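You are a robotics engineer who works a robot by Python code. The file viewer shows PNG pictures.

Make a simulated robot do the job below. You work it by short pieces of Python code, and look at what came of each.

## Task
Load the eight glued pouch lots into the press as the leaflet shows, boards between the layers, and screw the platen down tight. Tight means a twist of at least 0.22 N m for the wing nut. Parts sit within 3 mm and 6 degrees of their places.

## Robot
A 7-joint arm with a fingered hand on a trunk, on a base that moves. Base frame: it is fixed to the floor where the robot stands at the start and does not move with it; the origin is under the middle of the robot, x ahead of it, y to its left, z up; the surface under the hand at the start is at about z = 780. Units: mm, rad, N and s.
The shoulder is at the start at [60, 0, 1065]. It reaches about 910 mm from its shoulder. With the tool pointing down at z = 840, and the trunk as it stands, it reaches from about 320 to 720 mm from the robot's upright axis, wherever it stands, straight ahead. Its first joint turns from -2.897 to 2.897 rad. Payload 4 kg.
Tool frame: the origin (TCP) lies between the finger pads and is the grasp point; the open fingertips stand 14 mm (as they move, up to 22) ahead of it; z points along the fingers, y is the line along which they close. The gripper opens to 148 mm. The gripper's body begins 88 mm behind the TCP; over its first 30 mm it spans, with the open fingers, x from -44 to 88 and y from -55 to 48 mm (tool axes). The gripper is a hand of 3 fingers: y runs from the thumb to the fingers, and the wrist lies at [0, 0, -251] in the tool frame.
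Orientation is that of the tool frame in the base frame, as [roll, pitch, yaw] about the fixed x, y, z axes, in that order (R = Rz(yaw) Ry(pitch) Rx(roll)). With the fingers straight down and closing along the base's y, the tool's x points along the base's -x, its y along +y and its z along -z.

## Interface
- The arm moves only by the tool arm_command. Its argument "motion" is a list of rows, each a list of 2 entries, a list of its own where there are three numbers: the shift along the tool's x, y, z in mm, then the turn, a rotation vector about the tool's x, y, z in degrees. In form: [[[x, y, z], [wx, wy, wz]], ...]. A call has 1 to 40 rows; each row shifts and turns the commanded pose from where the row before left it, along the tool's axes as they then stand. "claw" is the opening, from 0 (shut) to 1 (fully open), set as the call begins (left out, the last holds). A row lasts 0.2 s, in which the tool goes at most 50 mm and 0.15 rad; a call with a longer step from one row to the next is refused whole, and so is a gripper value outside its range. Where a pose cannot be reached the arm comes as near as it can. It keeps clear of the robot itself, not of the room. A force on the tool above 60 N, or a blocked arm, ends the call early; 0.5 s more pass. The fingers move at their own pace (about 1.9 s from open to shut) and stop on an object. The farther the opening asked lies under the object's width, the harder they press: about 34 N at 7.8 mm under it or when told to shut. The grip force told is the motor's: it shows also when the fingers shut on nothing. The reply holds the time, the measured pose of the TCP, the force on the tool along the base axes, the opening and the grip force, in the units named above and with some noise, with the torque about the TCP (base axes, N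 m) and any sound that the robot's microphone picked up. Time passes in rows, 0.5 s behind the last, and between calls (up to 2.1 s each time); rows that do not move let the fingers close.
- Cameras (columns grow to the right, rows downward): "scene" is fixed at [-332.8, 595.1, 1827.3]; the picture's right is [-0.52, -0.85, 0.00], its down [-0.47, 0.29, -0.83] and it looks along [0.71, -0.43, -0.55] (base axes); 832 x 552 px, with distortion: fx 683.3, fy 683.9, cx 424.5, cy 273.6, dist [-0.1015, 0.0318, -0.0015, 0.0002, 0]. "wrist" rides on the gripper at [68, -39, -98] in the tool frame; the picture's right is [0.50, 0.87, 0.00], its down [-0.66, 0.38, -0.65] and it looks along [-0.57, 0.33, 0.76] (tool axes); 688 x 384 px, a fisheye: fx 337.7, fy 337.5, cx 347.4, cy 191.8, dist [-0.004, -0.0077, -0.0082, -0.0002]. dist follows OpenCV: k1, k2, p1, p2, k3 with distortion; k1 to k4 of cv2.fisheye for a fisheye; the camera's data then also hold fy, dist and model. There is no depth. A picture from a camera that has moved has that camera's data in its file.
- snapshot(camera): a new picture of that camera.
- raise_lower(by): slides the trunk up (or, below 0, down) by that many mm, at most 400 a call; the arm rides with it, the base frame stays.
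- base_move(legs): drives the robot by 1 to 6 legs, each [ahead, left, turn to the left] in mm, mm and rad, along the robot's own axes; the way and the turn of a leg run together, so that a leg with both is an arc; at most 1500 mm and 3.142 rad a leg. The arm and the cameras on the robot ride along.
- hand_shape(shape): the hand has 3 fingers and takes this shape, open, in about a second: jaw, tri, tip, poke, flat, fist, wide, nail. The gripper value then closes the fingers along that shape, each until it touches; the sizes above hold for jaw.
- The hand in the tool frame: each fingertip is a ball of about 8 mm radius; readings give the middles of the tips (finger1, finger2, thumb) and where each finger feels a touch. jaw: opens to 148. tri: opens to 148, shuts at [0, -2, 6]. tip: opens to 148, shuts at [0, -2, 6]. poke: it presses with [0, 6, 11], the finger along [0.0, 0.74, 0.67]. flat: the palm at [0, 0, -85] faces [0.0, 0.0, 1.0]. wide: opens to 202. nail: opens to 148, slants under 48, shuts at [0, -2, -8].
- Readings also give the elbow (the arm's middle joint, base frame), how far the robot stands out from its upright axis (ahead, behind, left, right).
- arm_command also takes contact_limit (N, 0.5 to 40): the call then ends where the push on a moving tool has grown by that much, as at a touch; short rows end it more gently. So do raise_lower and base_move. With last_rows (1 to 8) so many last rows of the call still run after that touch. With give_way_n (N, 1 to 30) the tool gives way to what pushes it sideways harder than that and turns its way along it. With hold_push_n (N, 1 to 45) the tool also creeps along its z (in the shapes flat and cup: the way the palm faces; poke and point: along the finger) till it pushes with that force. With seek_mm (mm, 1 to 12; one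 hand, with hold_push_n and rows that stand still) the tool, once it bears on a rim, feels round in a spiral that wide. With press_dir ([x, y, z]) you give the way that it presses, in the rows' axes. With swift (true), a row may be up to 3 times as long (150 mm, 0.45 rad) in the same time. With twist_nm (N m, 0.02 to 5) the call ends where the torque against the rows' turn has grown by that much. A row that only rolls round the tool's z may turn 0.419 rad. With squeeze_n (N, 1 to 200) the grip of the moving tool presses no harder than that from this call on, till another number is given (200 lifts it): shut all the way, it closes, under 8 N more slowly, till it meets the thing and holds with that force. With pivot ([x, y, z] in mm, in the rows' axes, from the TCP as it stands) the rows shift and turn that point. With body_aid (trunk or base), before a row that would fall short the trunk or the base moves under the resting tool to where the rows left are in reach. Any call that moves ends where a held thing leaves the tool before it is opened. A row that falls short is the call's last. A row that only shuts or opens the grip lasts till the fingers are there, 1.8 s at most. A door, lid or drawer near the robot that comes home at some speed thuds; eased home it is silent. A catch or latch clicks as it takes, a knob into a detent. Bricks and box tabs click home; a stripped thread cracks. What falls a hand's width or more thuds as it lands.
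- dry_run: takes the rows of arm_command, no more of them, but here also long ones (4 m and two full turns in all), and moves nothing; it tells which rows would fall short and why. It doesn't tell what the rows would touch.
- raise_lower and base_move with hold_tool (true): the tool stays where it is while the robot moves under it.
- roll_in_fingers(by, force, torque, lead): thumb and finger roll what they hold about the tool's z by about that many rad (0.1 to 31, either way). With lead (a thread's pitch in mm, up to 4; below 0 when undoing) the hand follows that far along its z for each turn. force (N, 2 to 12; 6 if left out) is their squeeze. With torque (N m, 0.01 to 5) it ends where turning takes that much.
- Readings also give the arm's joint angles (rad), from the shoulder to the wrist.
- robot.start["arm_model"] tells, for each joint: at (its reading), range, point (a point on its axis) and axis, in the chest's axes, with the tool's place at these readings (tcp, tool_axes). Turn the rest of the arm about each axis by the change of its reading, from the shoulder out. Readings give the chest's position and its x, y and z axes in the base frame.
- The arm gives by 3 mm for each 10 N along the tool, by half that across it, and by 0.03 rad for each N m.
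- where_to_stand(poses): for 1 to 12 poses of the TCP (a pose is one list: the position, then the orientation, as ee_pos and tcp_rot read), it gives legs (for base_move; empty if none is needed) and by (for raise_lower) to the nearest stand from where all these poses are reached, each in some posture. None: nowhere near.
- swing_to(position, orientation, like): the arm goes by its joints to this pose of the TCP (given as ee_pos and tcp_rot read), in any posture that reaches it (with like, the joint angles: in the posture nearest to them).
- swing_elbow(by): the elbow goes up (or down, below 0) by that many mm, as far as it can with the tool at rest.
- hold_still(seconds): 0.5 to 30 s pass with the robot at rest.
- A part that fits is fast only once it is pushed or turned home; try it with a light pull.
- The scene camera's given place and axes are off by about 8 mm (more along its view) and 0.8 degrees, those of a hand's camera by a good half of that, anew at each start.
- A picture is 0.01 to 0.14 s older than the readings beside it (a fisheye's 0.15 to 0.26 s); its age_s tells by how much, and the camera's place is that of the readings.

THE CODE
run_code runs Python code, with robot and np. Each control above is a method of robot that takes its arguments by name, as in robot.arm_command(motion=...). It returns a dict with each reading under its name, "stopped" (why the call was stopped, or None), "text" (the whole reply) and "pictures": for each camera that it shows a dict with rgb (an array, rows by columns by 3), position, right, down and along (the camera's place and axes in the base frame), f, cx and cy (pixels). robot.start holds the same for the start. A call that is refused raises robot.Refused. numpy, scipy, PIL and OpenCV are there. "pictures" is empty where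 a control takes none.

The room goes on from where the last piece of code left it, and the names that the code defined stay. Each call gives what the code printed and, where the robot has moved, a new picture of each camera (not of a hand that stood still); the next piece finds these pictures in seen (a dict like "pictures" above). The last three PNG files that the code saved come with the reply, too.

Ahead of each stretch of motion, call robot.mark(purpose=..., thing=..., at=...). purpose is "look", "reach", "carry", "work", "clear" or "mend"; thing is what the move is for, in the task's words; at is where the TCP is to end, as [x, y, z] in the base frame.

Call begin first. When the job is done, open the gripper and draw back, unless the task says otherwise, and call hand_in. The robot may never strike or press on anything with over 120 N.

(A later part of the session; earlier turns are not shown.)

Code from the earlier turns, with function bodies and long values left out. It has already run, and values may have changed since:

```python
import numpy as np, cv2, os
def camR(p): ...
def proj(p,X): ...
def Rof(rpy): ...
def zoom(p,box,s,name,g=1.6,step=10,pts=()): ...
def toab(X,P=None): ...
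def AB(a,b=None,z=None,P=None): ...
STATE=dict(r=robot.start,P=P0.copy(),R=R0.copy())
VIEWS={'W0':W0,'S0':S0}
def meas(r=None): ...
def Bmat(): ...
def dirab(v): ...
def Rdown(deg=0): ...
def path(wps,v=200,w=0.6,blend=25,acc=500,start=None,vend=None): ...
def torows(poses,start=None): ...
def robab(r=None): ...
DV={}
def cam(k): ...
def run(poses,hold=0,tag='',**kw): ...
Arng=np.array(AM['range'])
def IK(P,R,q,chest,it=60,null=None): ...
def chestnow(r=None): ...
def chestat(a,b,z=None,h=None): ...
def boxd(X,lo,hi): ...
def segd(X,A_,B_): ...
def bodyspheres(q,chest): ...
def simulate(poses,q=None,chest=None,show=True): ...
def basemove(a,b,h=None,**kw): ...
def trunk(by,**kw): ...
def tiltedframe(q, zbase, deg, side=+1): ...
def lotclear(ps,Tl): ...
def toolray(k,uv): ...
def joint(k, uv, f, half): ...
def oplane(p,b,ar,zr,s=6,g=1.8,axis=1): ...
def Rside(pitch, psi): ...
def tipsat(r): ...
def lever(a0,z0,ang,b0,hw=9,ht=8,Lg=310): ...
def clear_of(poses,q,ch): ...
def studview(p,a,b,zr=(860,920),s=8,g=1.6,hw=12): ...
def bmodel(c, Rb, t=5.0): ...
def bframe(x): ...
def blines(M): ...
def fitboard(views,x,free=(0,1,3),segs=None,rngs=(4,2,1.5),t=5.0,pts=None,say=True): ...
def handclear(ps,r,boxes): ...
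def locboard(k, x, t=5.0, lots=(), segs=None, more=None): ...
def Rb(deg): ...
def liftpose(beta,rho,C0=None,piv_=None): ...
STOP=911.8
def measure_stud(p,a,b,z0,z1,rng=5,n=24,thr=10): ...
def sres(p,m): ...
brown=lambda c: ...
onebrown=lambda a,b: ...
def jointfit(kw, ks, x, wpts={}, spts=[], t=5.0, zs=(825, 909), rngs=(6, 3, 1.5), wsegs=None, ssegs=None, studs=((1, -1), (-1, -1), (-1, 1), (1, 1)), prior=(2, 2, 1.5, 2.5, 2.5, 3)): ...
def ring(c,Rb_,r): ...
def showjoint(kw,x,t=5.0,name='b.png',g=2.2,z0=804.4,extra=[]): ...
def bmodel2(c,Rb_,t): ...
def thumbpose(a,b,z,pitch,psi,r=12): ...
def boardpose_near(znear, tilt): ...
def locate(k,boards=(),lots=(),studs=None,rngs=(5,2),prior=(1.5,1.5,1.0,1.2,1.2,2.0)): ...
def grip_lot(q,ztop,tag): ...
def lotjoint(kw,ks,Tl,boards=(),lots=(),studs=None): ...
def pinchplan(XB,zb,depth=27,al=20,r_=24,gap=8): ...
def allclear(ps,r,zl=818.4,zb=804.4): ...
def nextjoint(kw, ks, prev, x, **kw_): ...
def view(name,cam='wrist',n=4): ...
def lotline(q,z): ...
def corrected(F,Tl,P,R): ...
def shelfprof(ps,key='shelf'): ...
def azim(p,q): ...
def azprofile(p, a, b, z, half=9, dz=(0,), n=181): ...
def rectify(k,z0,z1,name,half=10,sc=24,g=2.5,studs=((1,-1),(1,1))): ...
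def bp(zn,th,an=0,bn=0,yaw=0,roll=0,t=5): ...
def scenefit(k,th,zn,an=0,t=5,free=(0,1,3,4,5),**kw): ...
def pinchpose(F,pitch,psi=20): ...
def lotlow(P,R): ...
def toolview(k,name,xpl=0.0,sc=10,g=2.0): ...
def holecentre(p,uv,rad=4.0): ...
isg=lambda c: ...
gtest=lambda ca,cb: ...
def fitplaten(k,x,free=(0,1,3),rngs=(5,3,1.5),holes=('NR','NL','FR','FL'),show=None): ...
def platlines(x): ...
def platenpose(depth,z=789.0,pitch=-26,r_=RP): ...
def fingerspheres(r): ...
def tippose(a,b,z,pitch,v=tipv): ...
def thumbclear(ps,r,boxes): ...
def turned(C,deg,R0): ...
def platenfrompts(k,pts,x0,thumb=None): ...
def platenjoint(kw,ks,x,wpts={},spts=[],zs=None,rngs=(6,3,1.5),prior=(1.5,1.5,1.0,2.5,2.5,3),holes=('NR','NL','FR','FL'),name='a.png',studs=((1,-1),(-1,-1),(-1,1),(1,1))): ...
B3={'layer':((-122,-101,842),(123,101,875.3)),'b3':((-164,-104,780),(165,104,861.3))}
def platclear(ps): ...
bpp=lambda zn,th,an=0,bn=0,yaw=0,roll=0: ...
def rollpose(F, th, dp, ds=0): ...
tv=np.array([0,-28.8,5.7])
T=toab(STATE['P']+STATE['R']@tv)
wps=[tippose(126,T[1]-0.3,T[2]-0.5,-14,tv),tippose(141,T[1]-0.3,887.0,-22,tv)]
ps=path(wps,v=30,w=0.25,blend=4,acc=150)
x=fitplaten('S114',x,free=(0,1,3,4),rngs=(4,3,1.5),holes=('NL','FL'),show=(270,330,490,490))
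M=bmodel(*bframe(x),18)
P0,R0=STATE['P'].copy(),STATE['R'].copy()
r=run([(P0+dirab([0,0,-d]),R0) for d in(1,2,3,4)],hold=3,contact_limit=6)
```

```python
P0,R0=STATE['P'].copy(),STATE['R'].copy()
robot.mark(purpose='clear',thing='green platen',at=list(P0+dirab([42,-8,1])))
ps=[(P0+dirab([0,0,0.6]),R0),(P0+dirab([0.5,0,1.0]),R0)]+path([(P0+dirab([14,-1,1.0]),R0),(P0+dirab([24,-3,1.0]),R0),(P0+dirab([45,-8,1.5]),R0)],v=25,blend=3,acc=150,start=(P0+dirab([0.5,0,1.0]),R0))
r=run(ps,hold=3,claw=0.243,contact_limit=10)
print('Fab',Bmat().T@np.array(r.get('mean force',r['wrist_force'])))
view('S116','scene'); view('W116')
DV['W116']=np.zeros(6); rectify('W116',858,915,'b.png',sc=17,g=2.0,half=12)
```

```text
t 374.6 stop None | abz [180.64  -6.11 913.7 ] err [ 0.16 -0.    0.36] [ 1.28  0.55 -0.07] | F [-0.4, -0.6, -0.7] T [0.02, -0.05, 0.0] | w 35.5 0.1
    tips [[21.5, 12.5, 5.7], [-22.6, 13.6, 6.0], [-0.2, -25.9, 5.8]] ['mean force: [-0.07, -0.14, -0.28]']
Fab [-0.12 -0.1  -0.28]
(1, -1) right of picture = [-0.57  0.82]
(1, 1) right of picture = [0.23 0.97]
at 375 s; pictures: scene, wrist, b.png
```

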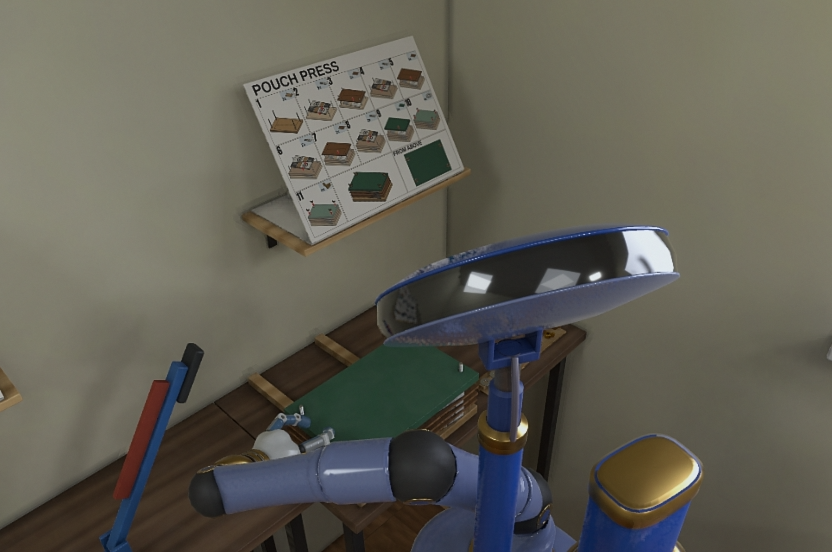

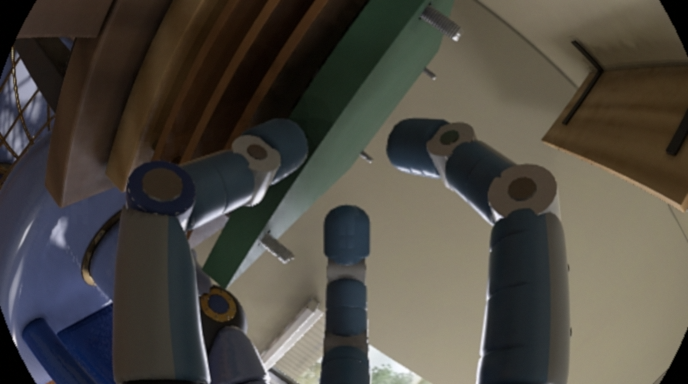

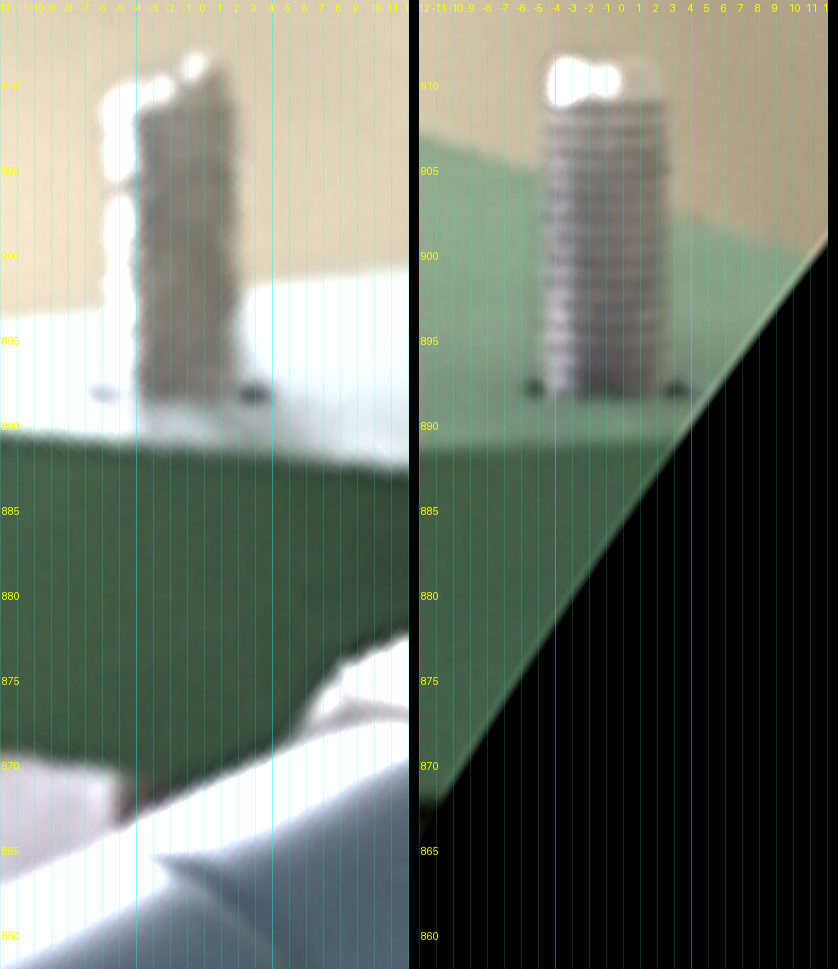

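```python
ZP=892.4
zoom(cam('W88'),(10,0,130,230),5.5,'a.png',g=2.0)
zoom(cam('S92'),(465,315,565,400),13,'b.png',g=1.8) if False else zoom(cam('S90'),(465,315,565,400),13,'b.png',g=1.8)
zoom(cam('W87'),(215,215,300,350),8,'c.png',g=2.2)
# which earlier hand pictures see the washers from close by?
for k in VIEWS:
    if k[0]=='W':
        p=cam(k); out=[]
        for a in(-238.8,-271.4,-304.2,-336.7):
            X=AB(a,-64.5,796); d=X-p['position']; uv=proj(p,X)
            if d@camR(p)[2]>0.3*np.linalg.norm(d) and 10<uv[0]<678 and 5<uv[1]<380: out.append((round(float(np.linalg.norm(d))),uv.round().astype(int).tolist()))
        if out and min(o[0] for o in out)<330: print(k,out)
```

```text
W1 [(319, [231, 103]), (328, [199, 98]), (340, [168, 93]), (355, [141, 89])]
W9 [(318, [162, 309]), (348, [158, 321]), (379, [154, 330]), (410, [151, 338])]
W10 [(329, [171, 284]), (358, [166, 297]), (389, [162, 308]), (419, [158, 318])]
W11 [(189, [160, 28])]
W38 [(326, [165, 292]), (356, [161, 305]), (386, [157, 315]), (416, [154, 325])]
at 375 s; pictures: a.png, b.png, c.png
```

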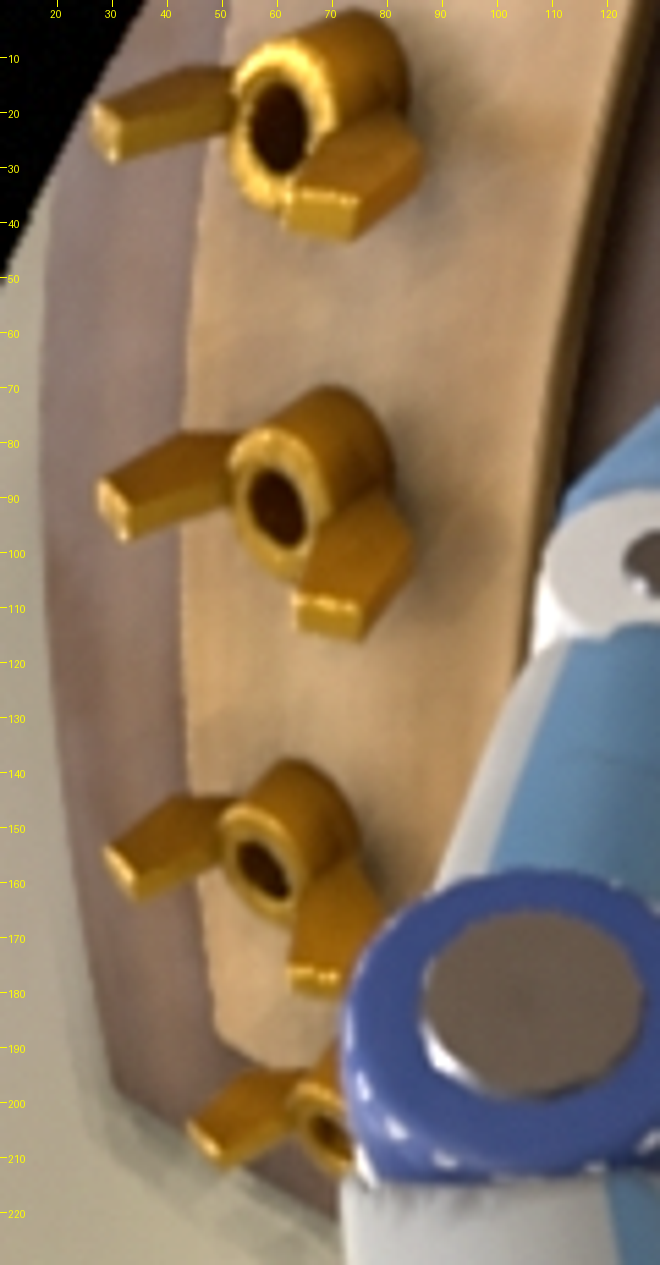

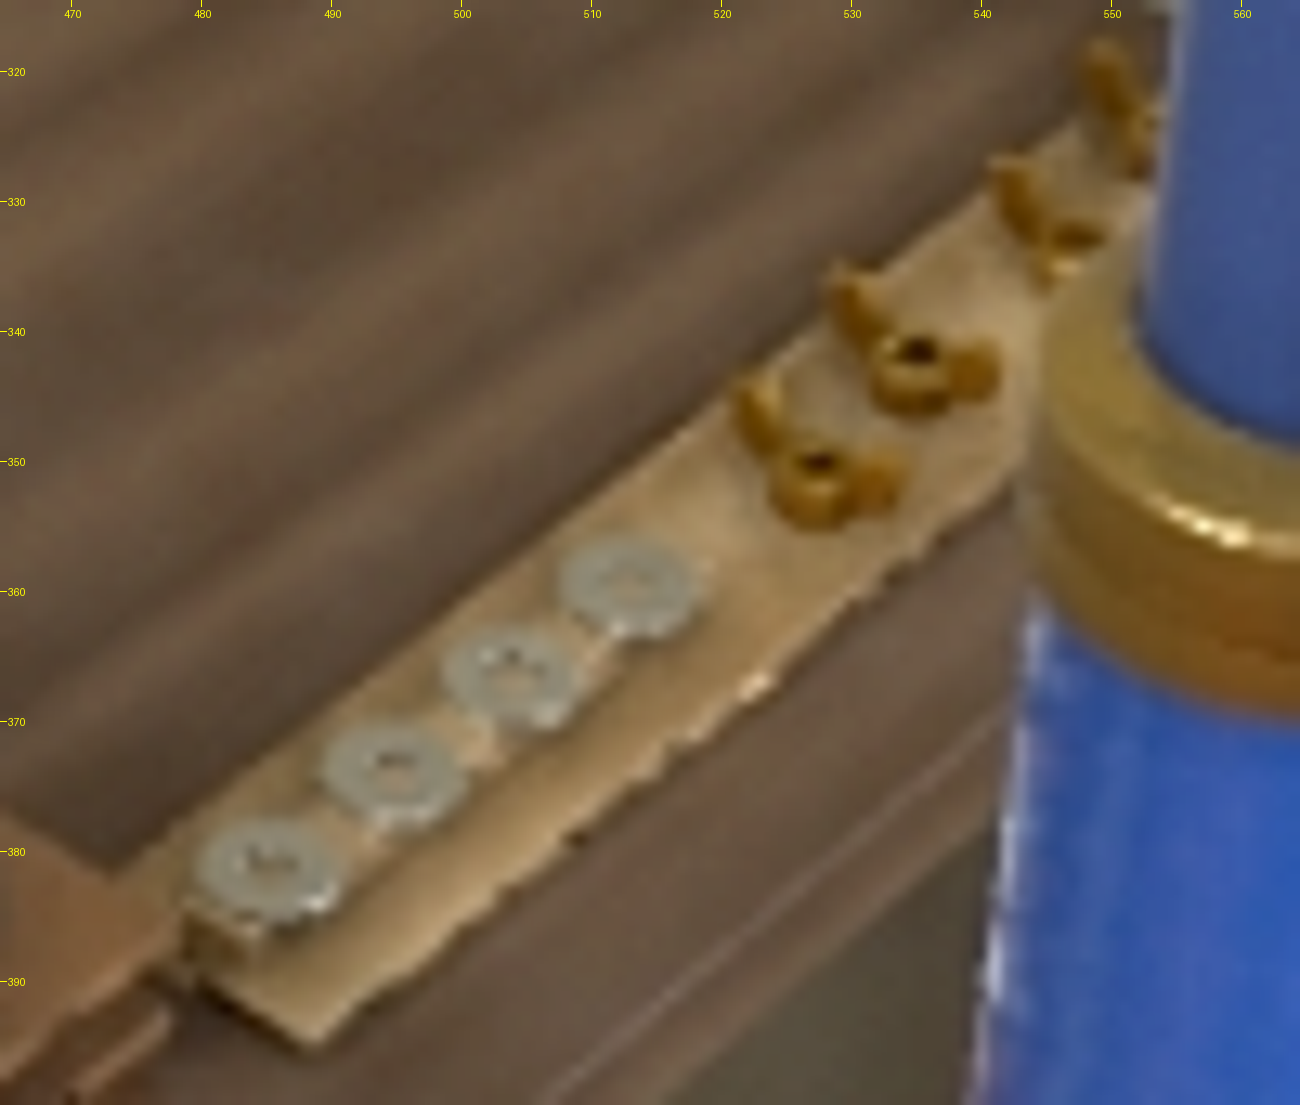

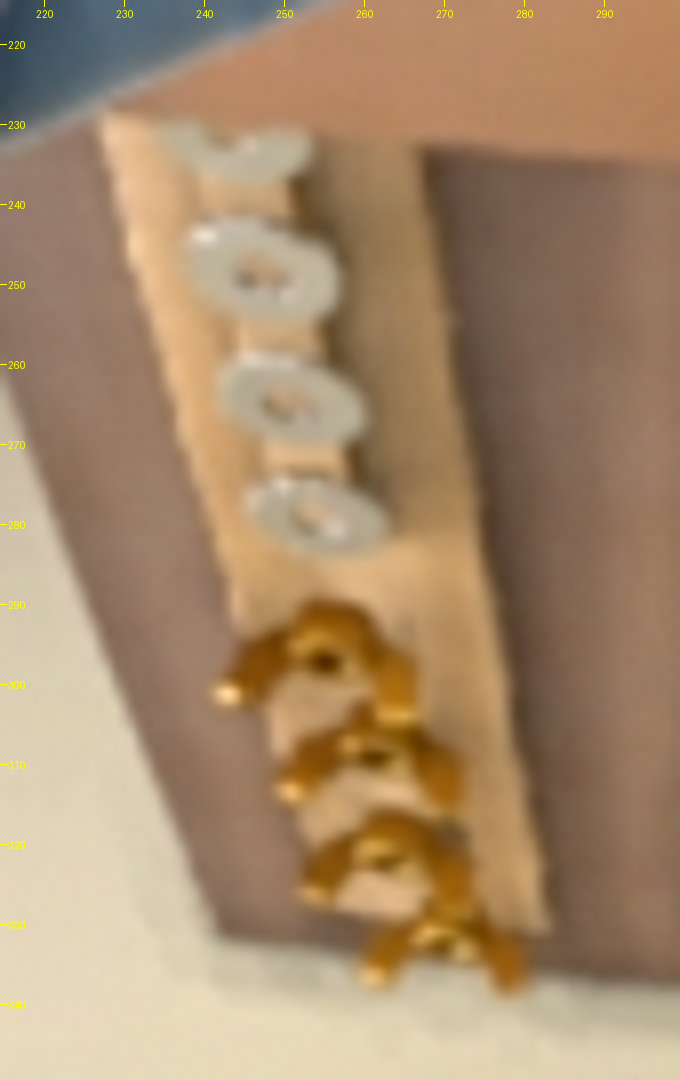

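```python
print(Arng)
ch0=chestnow(); ab0=robab()[0]
def chestat(a,b,dz=0):
    d=dirab([a-ab0[0],b-ab0[1],dz]); return (ch0[0]+d,)+tuple(ch0[1:])
T_={'w1':(-239,-64,800),'w4':(-337,-64,800),'n1':(-383,-68,800),'n4':(-507,-62,800),'NR':(-147,-70,910),'FR':(-147,70,910),'NL':(147,-70,910),'FL':(147,70,910)}
qs=np.array([-1.42,-0.13,-0.64,1.98,-0.08,1.27,0.44])
for base in[(-170,-450),(-150,-470)]:
    print(base)
    for k,t in T_.items():
        ps=path([(AB(*t),Rdown(0))],start=(AB(-100,-60,960),Rdown(0)),v=100)
        print(k,end=' '); simulate(ps,q=qs,chest=chestat(*base))
zoom(cam('W11'),(100,0,230,130),9,'a.png',g=2.0)
```

```text
[[-2.86  2.86]
 [-1.47  2.06]
 [-2.57  2.57]
 [ 0.03  2.57]
 [-2.86  2.86]
 [-2.01  2.01]
 [-3.    3.  ]]
(-170, -450)
w1 ik err 0.0 limit gap 0.42 {'studs': (17, 10, 29)} q [-1.14  0.06 -1.06  2.15  0.06  0.97 -0.22] elbow [-179. -344. 1205.]
w4 ik err 0.0 limit gap 0.51 {'studs': (48, 9, 29)} q [-0.88  0.24 -1.17  2.05  0.26  1.01 -0.68] elbow [-161. -297. 1194.]
n1 ik err 0.0 limit gap 0.55 {} q [-0.71  0.32 -1.16  1.99  0.34  1.04 -0.87] elbow [-165. -269. 1184.]
n4 ik err 0.0 limit gap 0.55 {'rwall': (-3, 22, 28)} q [-0.23  0.57 -1.03  1.68  0.52  1.19 -1.19] elbow [-225. -195. 1142.]
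NR ik err 0.1 limit gap 0.56 {} q [-1.3  -0.15 -0.82  1.93 -0.11  1.32  0.25] elbow [-223. -383. 1206.]
FR ik err 0.0 limit gap 0.55 {'shelf': (13, 8, 24)} q [-0.97  0.42 -0.87  1.42  0.32  1.44 -0.16] elbow [-105. -253. 1167.]
NL ik err 0.0 limit gap 0.55 {} q [-1.49  0.36 -0.58  1.42  0.2   1.42  0.65] elbow [ -55. -325. 1174.]
FL ik err 0.0 limit gap 0.31 {'shelf': (47, 11, 24)} q [-1.13  0.79 -0.63  0.75  0.44  1.7   0.45] elbow [  -4. -209. 1087.]
(-150, -470)
w1 ik err 0.0 limit gap 0.49 {'studs': (17, 10, 29)} q [-1.02  0.17 -1.04  2.07  0.18  0.99 -0.38] elbow [-138. -336. 1198.]
w4 ik err 0.0 limit gap 0.56 {'studs': (48, 9, 29)} q [-0.72  0.32 -1.07  1.96  0.33  1.04 -0.76] elbow [-142. -288. 1183.]
n1 ik err 0.0 limit gap 0.55 {} q [-0.56  0.39 -1.05  1.89  0.39  1.08 -0.91] elbow [-154. -264. 1174.]
n4 ik err 0.0 limit gap 0.55 {'rwall': (-3, 22, 28)} q [-0.14  0.63 -0.96  1.56  0.54  1.23 -1.17] elbow [-224. -202. 1129.]
NR ik err 0.1 limit gap 0.56 {} q [-1.26 -0.07 -0.89  1.87 -0.06  1.32  0.12] elbow [-185. -390. 1207.]
FR ik err 0.0 limit gap 0.52 {'shelf': (13, 8, 24)} q [-0.88  0.49 -0.88  1.33  0.38  1.48 -0.23] elbow [ -86. -250. 1155.]
NL ik err 0.0 limit gap 0.54 {} q [-1.47  0.37 -0.64  1.42  0.22  1.42  0.57] elbow [ -35. -339. 1173.]
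FL ik err 0.0 limit gap 0.28 {'shelf': (47, 11, 24)} q [-1.07  0.82 -0.67  0.7   0.48  1.73  0.4 ] elbow [  10. -214. 1079.]
at 375 s; pictures: a.png
```

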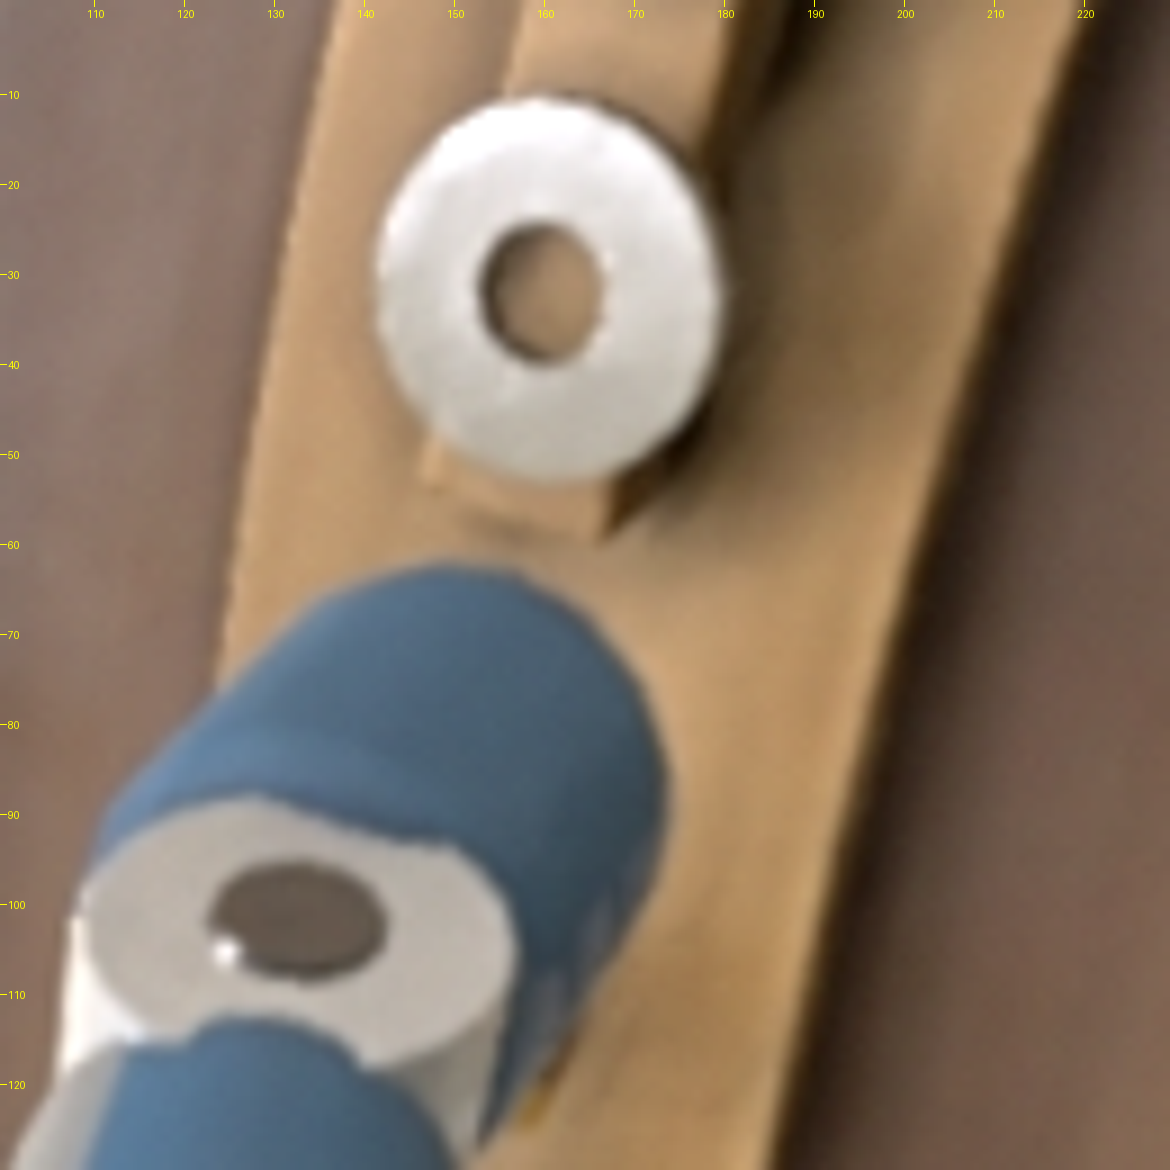

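```python
import inspect
from PIL import Image
Image.fromarray(VIEWS['S116']['rgb']).resize((1664,1104),Image.LANCZOS).save('a.png')
Image.fromarray(VIEWS['W88']['rgb']).resize((1376,768),Image.LANCZOS).save('b.png')
Image.fromarray(VIEWS['W11']['rgb']).resize((1376,768),Image.LANCZOS).save('c.png')
```

```text
at 375 s; pictures: a.png, b.png, c.png
```

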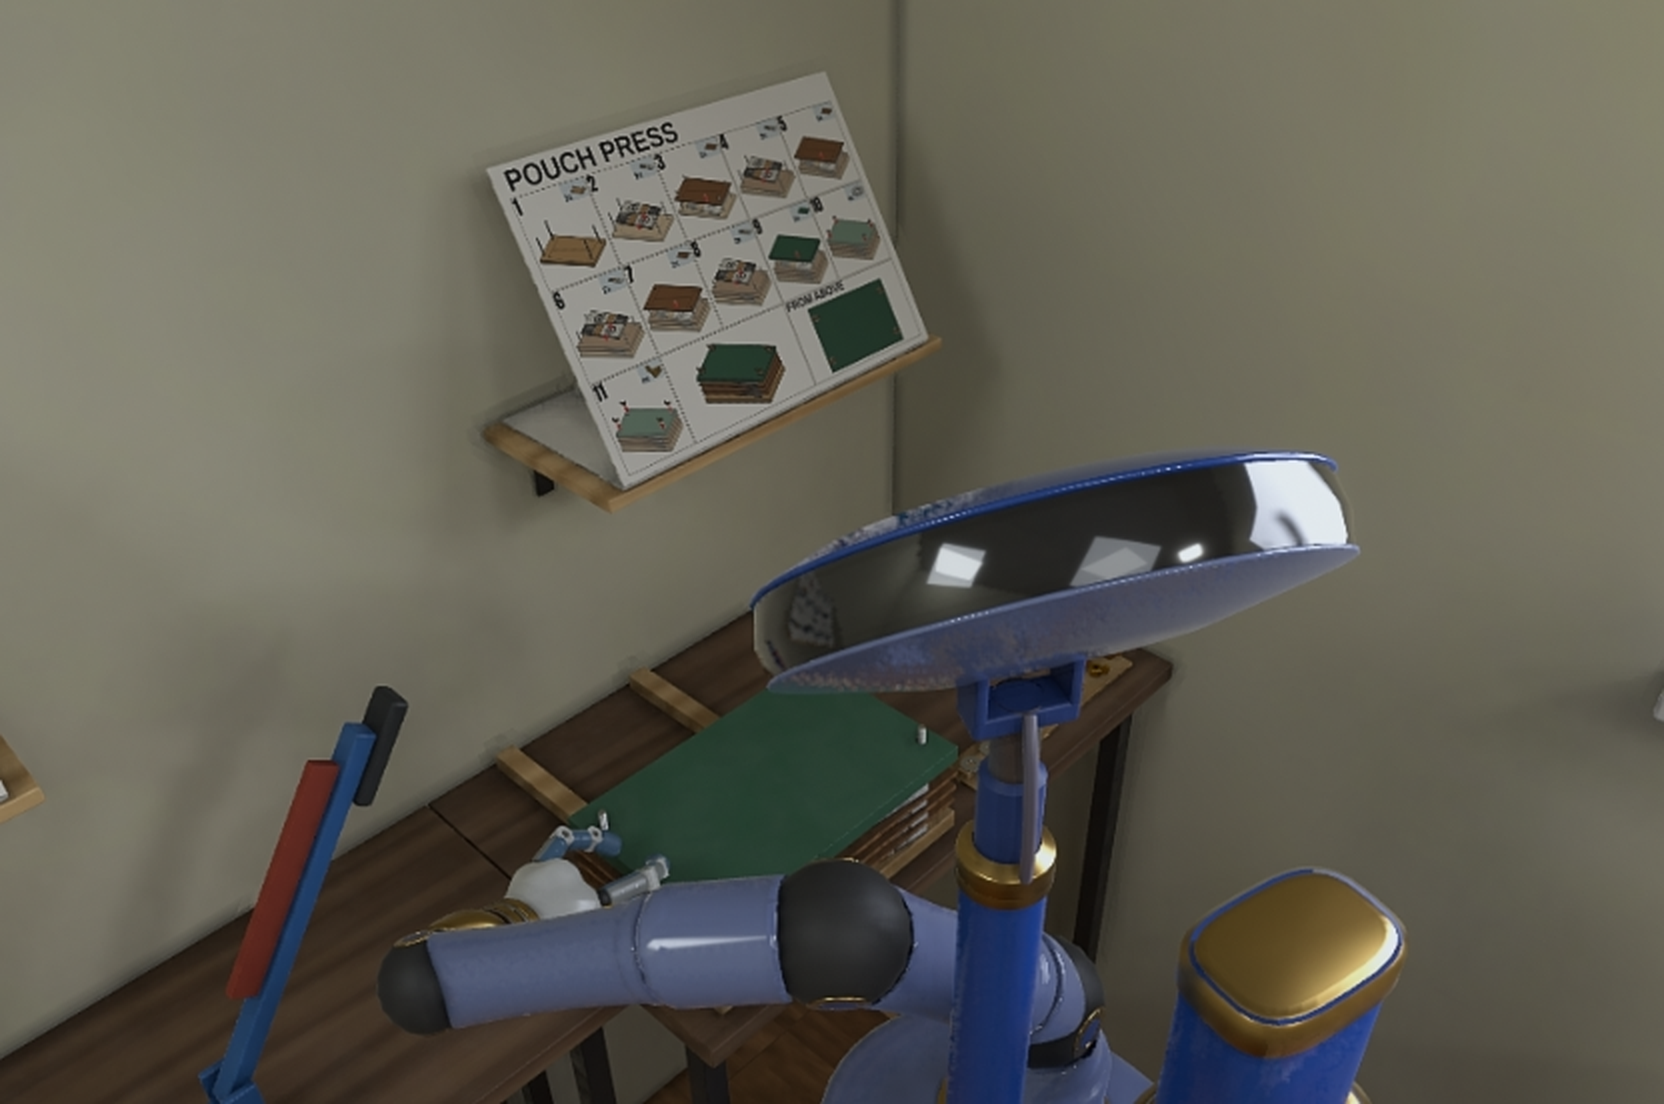

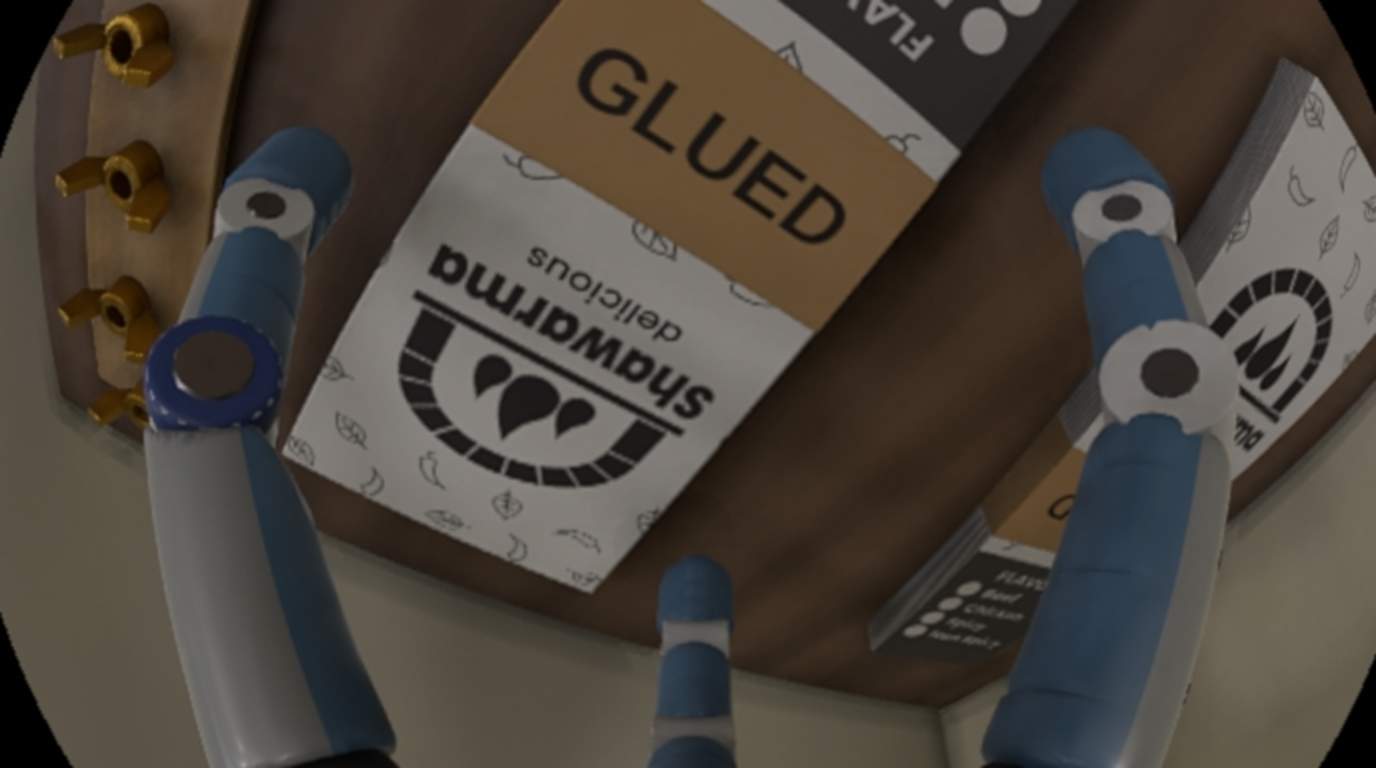

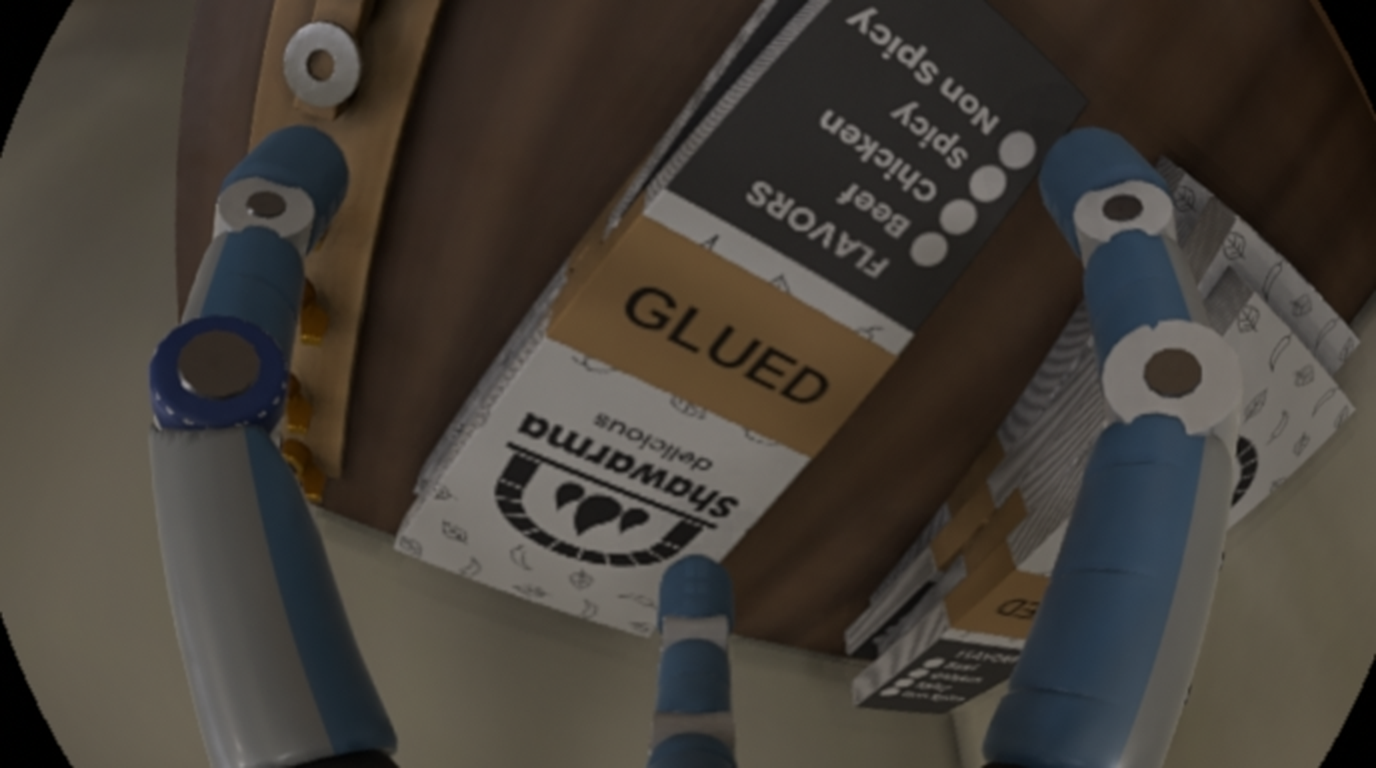

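```python
print(toab(STATE['P']),robab())
wps=[(AB(190,-10,928),Rside(-36,18)),(AB(176,-18,955),Rside(-62,35)),(AB(110,-20,965),Rside(-88,70)),(AB(60,-15,965),Rdown(0))]
ps=path(wps,v=160,w=0.65,blend=20)
print(len(ps)); q=simulate(ps)
BOX={'platen':((-164,-103,780),(164,103,ZP))}
for i in(-1,1):
    for j in(-1,1): BOX[f's{i}{j}']=((i*146.8-4,j*70-4,800),(i*146.8+4,j*70+4,STOP))
print(handclear(ps,26,BOX))
print(robot.dry_run(motion=torows(ps))['text'] if isinstance(robot.dry_run(motion=torows(ps)),dict) else robot.dry_run(motion=torows(ps)))
print(ab0,ch0)
```

```text
[180.68  -6.27 913.34] (array([  30.82, -397.02]), np.float64(-0.26254468465348824))
17
ik err 0.1 limit gap 0.39 {} q [-2.06 -0.54 -1.13  1.76 -0.48  1.62  0.7 ] elbow [-134. -272. 1167.]
{'platen': (np.float64(14.9), 0, 12), 's-1-1': (np.float64(187.7), 16, 10), 's-11': (np.float64(179.6), 16, 10), 's1-1': (np.float64(36.6), 0, 6), 's11': (np.float64(48.5), 0, 0)}
every row is in reach
fingertips at the last pose, as now bent (base frame): [[525.0, 239.0, 956.0], [536.0, 197.0, 955.0], [493.0, 208.0, 955.0]]
[  30.82 -397.02] (array([157.7,  84.1, 869.6]), np.float64(0.007099880699941662))
at 375 s; pictures: scene, wrist
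```

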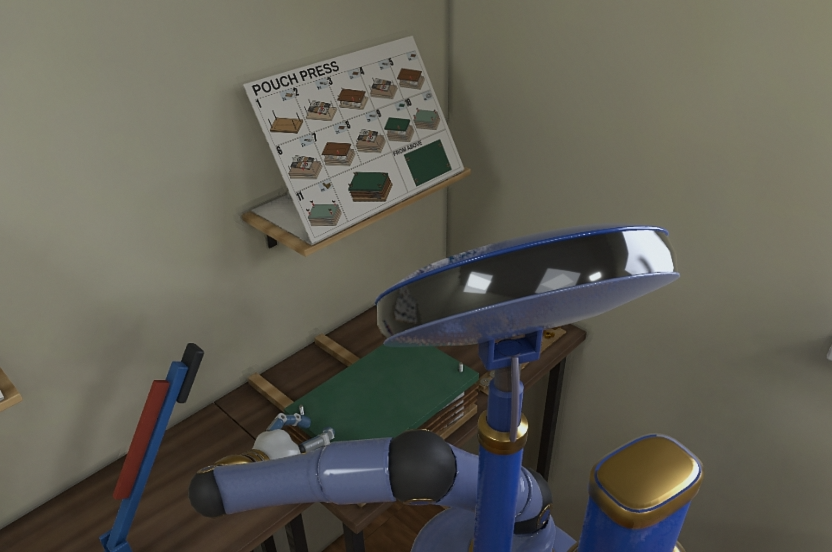

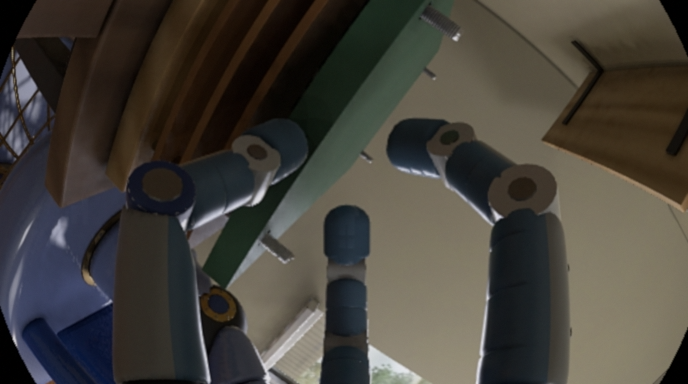

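```python
for base in[(-170,-450),(-130,-450)]:
    ch=chestat(*base); print('base',base)
    P0=AB(60+base[0]-31,-15+base[1]+397,965); qq=q.copy(); st=(P0,Rdown(0))
    for tgt in[(-239,-58,803),(-146.8,-70,905),(-337,-58,803),(146.8,70,905),(146.8,-70,905),(-146.8,70,905),(-383,-66,800),(-507,-61,800)]:
        p2=path([(AB(tgt[0],tgt[1],960),Rdown(0)),(AB(*tgt),Rdown(0))],start=st); print(tgt,end=' '); simulate(p2,qq,ch)
```

```text
base (-170, -450)
(-239, -58, 803) ik err 0.1 limit gap 0.33 {'studs': (15, 8, 29)} q [-1.96 -0.78 -1.38  2.12 -0.79  1.3   0.65] elbow [-412. -327. 1115.]
(-146.8, -70, 905) ik err 0.1 limit gap 0.4 {'studs': (58, 3, 28)} q [-2.04 -0.58 -1.18  1.94 -0.53  1.46  0.73] elbow [-349. -325. 1159.]
(-337, -58, 803) ik err 0.2 limit gap 0.25 {'rwall': (44, 10, 11)} q [-1.82 -0.94 -1.39  2.03 -0.93  1.44  0.46] elbow [-456. -360. 1073.]
(146.8, 70, 905) ik err 306.6 limit gap 0.02 {'shelf': (-24, 10, 24)} q [-2.84 -0.93 -1.57  1.23 -0.96  1.77  1.25] elbow [-300. -144. 1070.]
(146.8, -70, 905) ik err 203.0 limit gap 0.02 {} q [-2.84 -0.69 -1.57  1.57 -0.69  1.57  1.41] elbow [-271. -191. 1128.]
(-146.8, 70, 905) ik err 0.1 limit gap 0.18 {'shelf': (12, 5, 24), 'studs': (58, 6, 28)} q [-2.65 -0.67 -1.75  1.44 -0.66  1.56  0.59] elbow [-308. -211. 1129.]
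(-383, -66, 800) ik err 0.2 limit gap 0.2 {'rwall': (28, 11, 11)} q [-1.75 -1.02 -1.38  1.99 -0.99  1.5   0.37] elbow [-472. -379. 1053.]
(-507, -61, 800) ik err 0.2 limit gap 0.09 {'rwall': (-3, 10, 28)} q [-1.74 -1.13 -1.46  1.68 -1.12  1.63  0.06] elbow [-492. -384. 1016.]
base (-130, -450)
(-239, -58, 803) ik err 0.1 limit gap 0.3 {'studs': (15, 9, 29)} q [-1.89 -0.85 -1.38  2.1  -0.85  1.36  0.58] elbow [-392. -342. 1098.]
(-146.8, -70, 905) ik err 0.2 limit gap 0.37 {'studs': (58, 4, 28)} q [-1.95 -0.65 -1.15  1.95 -0.59  1.5   0.67] elbow [-334. -336. 1147.]
(-337, -58, 803) ik err 0.2 limit gap 0.21 {} q [-1.78 -1.   -1.4   1.97 -0.98  1.49  0.38] elbow [-428. -371. 1058.]
(146.8, 70, 905) ik err 256.8 limit gap 0.02 {'shelf': (-20, 9, 24)} q [-2.84 -0.92 -1.57  1.25 -0.95  1.76  1.18] elbow [-259. -146. 1073.]
(146.8, -70, 905) ik err 138.8 limit gap 0.02 {} q [-2.84 -0.65 -1.57  1.62 -0.65  1.53  1.31] elbow [-224. -201. 1138.]
(-146.8, 70, 905) ik err 0.0 limit gap 0.28 {'shelf': (12, 5, 24), 'studs': (58, 6, 28)} q [-2.55 -0.7  -1.71  1.44 -0.69  1.58  0.53] elbow [-289. -221. 1125.]
(-383, -66, 800) ik err 0.2 limit gap 0.16 {} q [-1.73 -1.06 -1.4   1.91 -1.04  1.55  0.27] elbow [-440. -386. 1039.]
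(-507, -61, 800) ik err 0.2 limit gap 0.06 {'rwall': (-3, 11, 28)} q [-1.76 -1.16 -1.48  1.55 -1.16  1.66 -0.05] elbow [-457. -379. 1007.]
at 375 s; pictures: none, as the robot has not moved
```

```python
for k in sorted([k for k in VIEWS if k[0]=='W'],key=lambda s:int(s[1:])):
    s=VIEWS[k].get('state')
    if s and int(k[1:])%2==0 and 'joint angles' in s:
        x_,y_,h=s['robot x, y, heading']; R=Rof(s['tcp_rot'])
        print(k,toab(s['ee_pos']).round(),'z',(Bmat().T@R[:,2]).round(1),'base',toab([x_,y_,0])[:2].round(),round(h,2),round(s['chest position'][2]),np.round(s['joint angles'],2),toab(s['elbow']).round())
```

```text
W2 [-216.   31.  968.] z [ 0. -0. -1.] base [ -80. -404.] 0.0 951 [ 0.1   0.12  0.07  1.76 -0.01  1.27 -1.6 ] [-123. -273. 1279.]
W4 [-406.   78.  860.] z [-0. -0. -1.] base [ -79. -404.] 0.0 951 [ 0.24  0.58 -0.17  1.43  0.1   1.14 -0.78] [-207. -160. 1210.]
W6 [-404.   79.  837.] z [-0. -0. -1.] base [ -79. -404.] 0.0 951 [ 0.24  0.6  -0.17  1.46  0.11  1.08 -0.79] [-208. -157. 1209.]
W8 [-10. -25. 846.] z [-0. -0. -1.] base [ -79. -404.] 0.0 951 [-0.29  0.08  0.25  2.21 -0.03  0.85  0.21] [ -87. -283. 1281.]
W10 [-12. -25. 851.] z [-0.  0. -1.] base [ -79. -404.] 0.0 951 [-0.29  0.07  0.25  2.21 -0.03  0.85  0.21] [ -87. -288. 1283.]
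W12 [-375.  251.  853.] z [ 0. -0. -1.] base [-141. -370.] -0.0 871 [ 0.07  0.87 -0.08  0.68  0.06  1.59 -0.33] [-257.  -48. 1058.]
W14 [ 10.  67. 845.] z [ 0.  -0.1 -1. ] base [-141. -370.] -0.0 871 [-0.33  0.32  0.39  1.66 -0.04  1.31  0.55] [-137. -173. 1179.]
W16 [ 15.  50. 865.] z [ 0. -0. -1.] base [-141. -370.] -0.0 871 [-0.36  0.16  0.4   1.78 -0.06  1.21  0.6 ] [-139. -224. 1199.]
W18 [ 12.  51. 833.] z [ 0.  0. -1.] base [-141. -370.] -0.0 871 [-0.35  0.2   0.4   1.85 -0.09  1.11  0.52] [-139. -214. 1196.]
W20 [-175.  227.  855.] z [ 0.1 -0.  -1. ] base [-141. -370.] -0.0 871 [-0.19  0.58  0.02  1.18  0.08  1.38  1.48] [-175.  -97. 1130.]
W22 [ 88. 190. 859.] z [ 0.1  0.  -1. ] base [  29. -401.] 0.0 871 [-0.35  0.57  0.04  1.19  0.07  1.37  1.67] [  29. -132. 1136.]
W24 [194. 224. 837.] z [-0.9  0.3 -0.3] base [  28. -401.] 0.0 871 [-1.09  1.1  -0.32  0.82 -0.87  1.66  1.95] [ 236. -118.  994.]
W26 [193. 224. 876.] z [-0.9  0.3 -0. ] base [  28. -401.] 0.0 871 [-1.15  1.19 -0.46  0.8  -1.03  1.74  1.98] [ 252. -124.  965.]
W28 [196. 210. 928.] z [-0.9  0.3  0.3] base [  28. -401.] 0.0 871 [-1.22  1.19 -0.55  0.95 -1.24  1.78  1.92] [ 268. -141.  968.]
W30 [137.  -1. 903.] z [-0.9  0.3  0.3] base [  28. -401.] 0.0 871 [-1.77  0.88 -0.72  1.94 -0.97  1.7   2.39] [ 289. -301. 1061.]
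W32 [138.   2. 855.] z [-0.9  0.3 -0.3] base [  28. -401.] 0.0 871 [-1.67  0.66 -0.65  1.84 -0.7   1.54  2.35] [ 234. -282. 1120.]
W34 [-37.  35. 941.] z [ 0.  0. -1.] base [-138. -369.] 0.0 871 [-1.34  0.02 -0.76  1.71  0.02  1.42  0.74] [-137. -276. 1208.]
W36 [-388.   78.  825.] z [-0.  0. -1.] base [-138. -369.] 0.0 870 [-0.44  0.5  -0.97  1.66  0.44  1.21 -0.91] [-151. -130. 1156.]
W38 [-11. -23. 840.] z [ 0.  0. -1.] base [-138. -369.] 0.0 870 [-1.13 -0.06 -0.38  2.11 -0.04  1.07  0.41] [-155. -297. 1208.]
W40 [-357.  244.  844.] z [-0.  0. -1.] base [-138. -369.] 0.0 870 [-0.21  0.89 -0.74  0.83  0.55  1.57 -0.56] [-195.  -36. 1063.]
W42 [ 10.  69. 861.] z [ 0.  -0.1 -1. ] base [-138. -369.] 0.0 871 [-1.02  0.32 -0.49  1.61  0.2   1.38  0.3 ] [ -71. -204. 1180.]
W48 [226. 223. 871.] z [-0.9  0.3 -0.4] base [  29. -405.] 0.01 871 [-1.21  1.3  -1.02  0.5  -0.23  1.72  1.63] [ 260. -124.  942.]
W50 [140.  -3. 924.] z [-0.9  0.4  0.3] base [  29. -405.] 0.01 871 [-1.91  0.94 -0.92  1.95 -0.92  1.6   2.26] [ 297. -336. 1051.]
W52 [138.  -1. 884.] z [-1.   0.3 -0.2] base [  29. -405.] 0.01 871 [-1.82  0.76 -0.87  1.82 -0.66  1.54  2.22] [ 263. -312. 1101.]
W54 [138.  -2. 894.] z [-1.   0.3 -0.2] base [  29. -405.] 0.01 871 [-1.83  0.73 -0.88  1.82 -0.68  1.56  2.21] [ 254. -318. 1105.]
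W56 [136.  -4. 896.] z [-1.   0.3 -0.2] base [  29. -405.] 0.01 871 [-1.84  0.72 -0.89  1.83 -0.68  1.56  2.22] [ 253. -317. 1107.]
W58 [136.  -3. 887.] z [-1.   0.3 -0.2] base [  29. -405.] 0.01 871 [-1.84  0.74 -0.88  1.83 -0.67  1.55  2.23] [ 256. -317. 1101.]
W60 [140.   2. 888.] z [-1.   0.3 -0.2] base [  29. -405.] 0.01 870 [-1.82  0.76 -0.87  1.8  -0.66  1.55  2.22] [ 257. -312. 1097.]
W62 [140.   4. 889.] z [-1.   0.3 -0.2] base [  29. -405.] 0.01 870 [-1.81  0.76 -0.87  1.8  -0.67  1.55  2.21] [ 257. -314. 1101.]
W66 [-402.   77.  831.] z [ 0.  0. -1.] base [-140. -368.] 0.0 869 [-0.44  0.53 -1.03  1.63  0.47  1.26 -1.03] [-156. -123. 1153.]
W68 [ -9. -26. 878.] z [ 0.  0. -1.] base [-140. -368.] 0.0 870 [-1.27 -0.11 -0.49  2.02 -0.05  1.21  0.45] [-168. -300. 1206.]
W70 [-373.  248.  830.] z [ 0. -0. -1.] base [-140. -368.] 0.0 870 [-0.19  0.94 -0.8   0.79  0.62  1.59 -0.55] [-205.  -27. 1048.]
W72 [  7.  64. 874.] z [ 0.  -0.1 -1. ] base [-140. -368.] 0.0 870 [-1.15  0.32 -0.66  1.61  0.25  1.42  0.28] [ -70. -210. 1182.]
W74 [  9.  69. 862.] z [ 0.  -0.2 -1. ] base [-140. -368.] 0.0 870 [-1.14  0.35 -0.65  1.61  0.26  1.41  0.26] [ -63. -204. 1176.]
W76 [-84. 221. 838.] z [ 0.1  0.  -1. ] base [-140. -368.] 0.0 871 [-0.87  0.72 -0.9   1.25  0.64  1.44  1.31] [ -43. -100. 1108.]
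W78 [236. 219. 827.] z [-0.9  0.3 -0.4] base [  26. -404.] 0.01 870 [-1.23  1.36 -1.15  0.52 -0.03  1.69  1.65] [ 268. -130.  926.]
W80 [192. 187. 930.] z [-0.9  0.3  0.3] base [  26. -404.] 0.01 868 [-1.53  1.53 -1.45  1.1  -0.43  1.41  1.64] [ 321. -211.  875.]
W82 [135.   3. 919.] z [-0.9  0.3  0.3] base [  26. -404.] 0.01 871 [-1.91  0.96 -0.96  1.93 -0.87  1.55  2.24] [ 303. -339. 1047.]
W84 [133.   3. 896.] z [-0.9  0.3 -0.2] base [  26. -404.] 0.01 871 [-1.91  0.72 -0.95  1.9  -0.72  1.46  2.21] [ 250. -335. 1111.]
W88 [-389.   78.  815.] z [ 0.  0. -1.] base [-139. -372.] 0.01 869 [-0.48  0.55 -1.04  1.67  0.5   1.22 -0.96] [-145. -121. 1148.]
W90 [-11. -24. 895.] z [ 0.  0. -1.] base [-139. -372.] 0.01 871 [-1.36 -0.12 -0.58  1.98 -0.07  1.26  0.43] [-174. -298. 1205.]
W92 [-356.  250.  814.] z [ 0. -0. -1.] base [-139. -372.] 0.01 870 [-0.26  0.96 -0.87  0.87  0.67  1.55 -0.64] [-183.  -26. 1045.]
W94 [  8.  70. 887.] z [ 0.  -0.1 -1. ] base [-139. -372.] 0.01 871 [-1.34  0.32 -0.88  1.62  0.27  1.39  0.25] [ -56. -231. 1186.]
W96 [ 10.  70. 879.] z [ 0.  -0.1 -1. ] base [-139. -372.] 0.01 871 [-1.28  0.39 -0.85  1.57  0.32  1.47  0.2 ] [ -41. -212. 1174.]
W98 [200. 216. 824.] z [-0.9  0.2 -0.4] base [  31. -397.] 0.01 871 [-1.29  1.35 -1.25  0.73  0.07  1.61  1.64] [ 277. -137.  937.]
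W104 [113. 229. 822.] z [-0.9  0.2 -0.5] base [  31. -397.] 0.01 871 [-1.32  1.25 -1.24  1.08  0.04  1.33  1.58] [ 275. -149.  964.]
W106 [112. 221. 896.] z [-1.   0.2  0.2] base [  31. -397.] 0.01 871 [-1.39  1.55 -1.47  1.09 -0.27  1.38  1.72] [ 301. -162.  874.]
W108 [122.  -2. 946.] z [-0.9  0.3  0.3] base [  31. -397.] 0.01 870 [-1.92  0.91 -0.99  1.95 -0.91  1.61  2.19] [ 294. -331. 1063.]
W110 [117.  -3. 939.] z [-0.9  0.3  0.2] base [  31. -397.] 0.01 870 [-1.92  0.83 -1.    1.93 -0.85  1.59  2.2 ] [ 276. -330. 1079.]
W112 [113.  -1. 933.] z [-1.   0.3 -0.1] base [  31. -397.] 0.01 870 [-1.94  0.67 -1.02  1.91 -0.75  1.54  2.21] [ 238. -328. 1121.]
W114 [137.   2. 914.] z [-0.9  0.2 -0.4] base [  31. -397.] 0.01 870 [-1.88  0.57 -0.97  1.8  -0.6   1.53  2.11] [ 214. -320. 1141.]
W116 [181.  -6. 914.] z [-0.9  0.2 -0.4] base [  31. -397.] 0.01 870 [-1.88  0.64 -0.92  1.68 -0.53  1.61  2.1 ] [ 231. -321. 1127.]
at 375 s; pictures: none, as the robot has not moved
```

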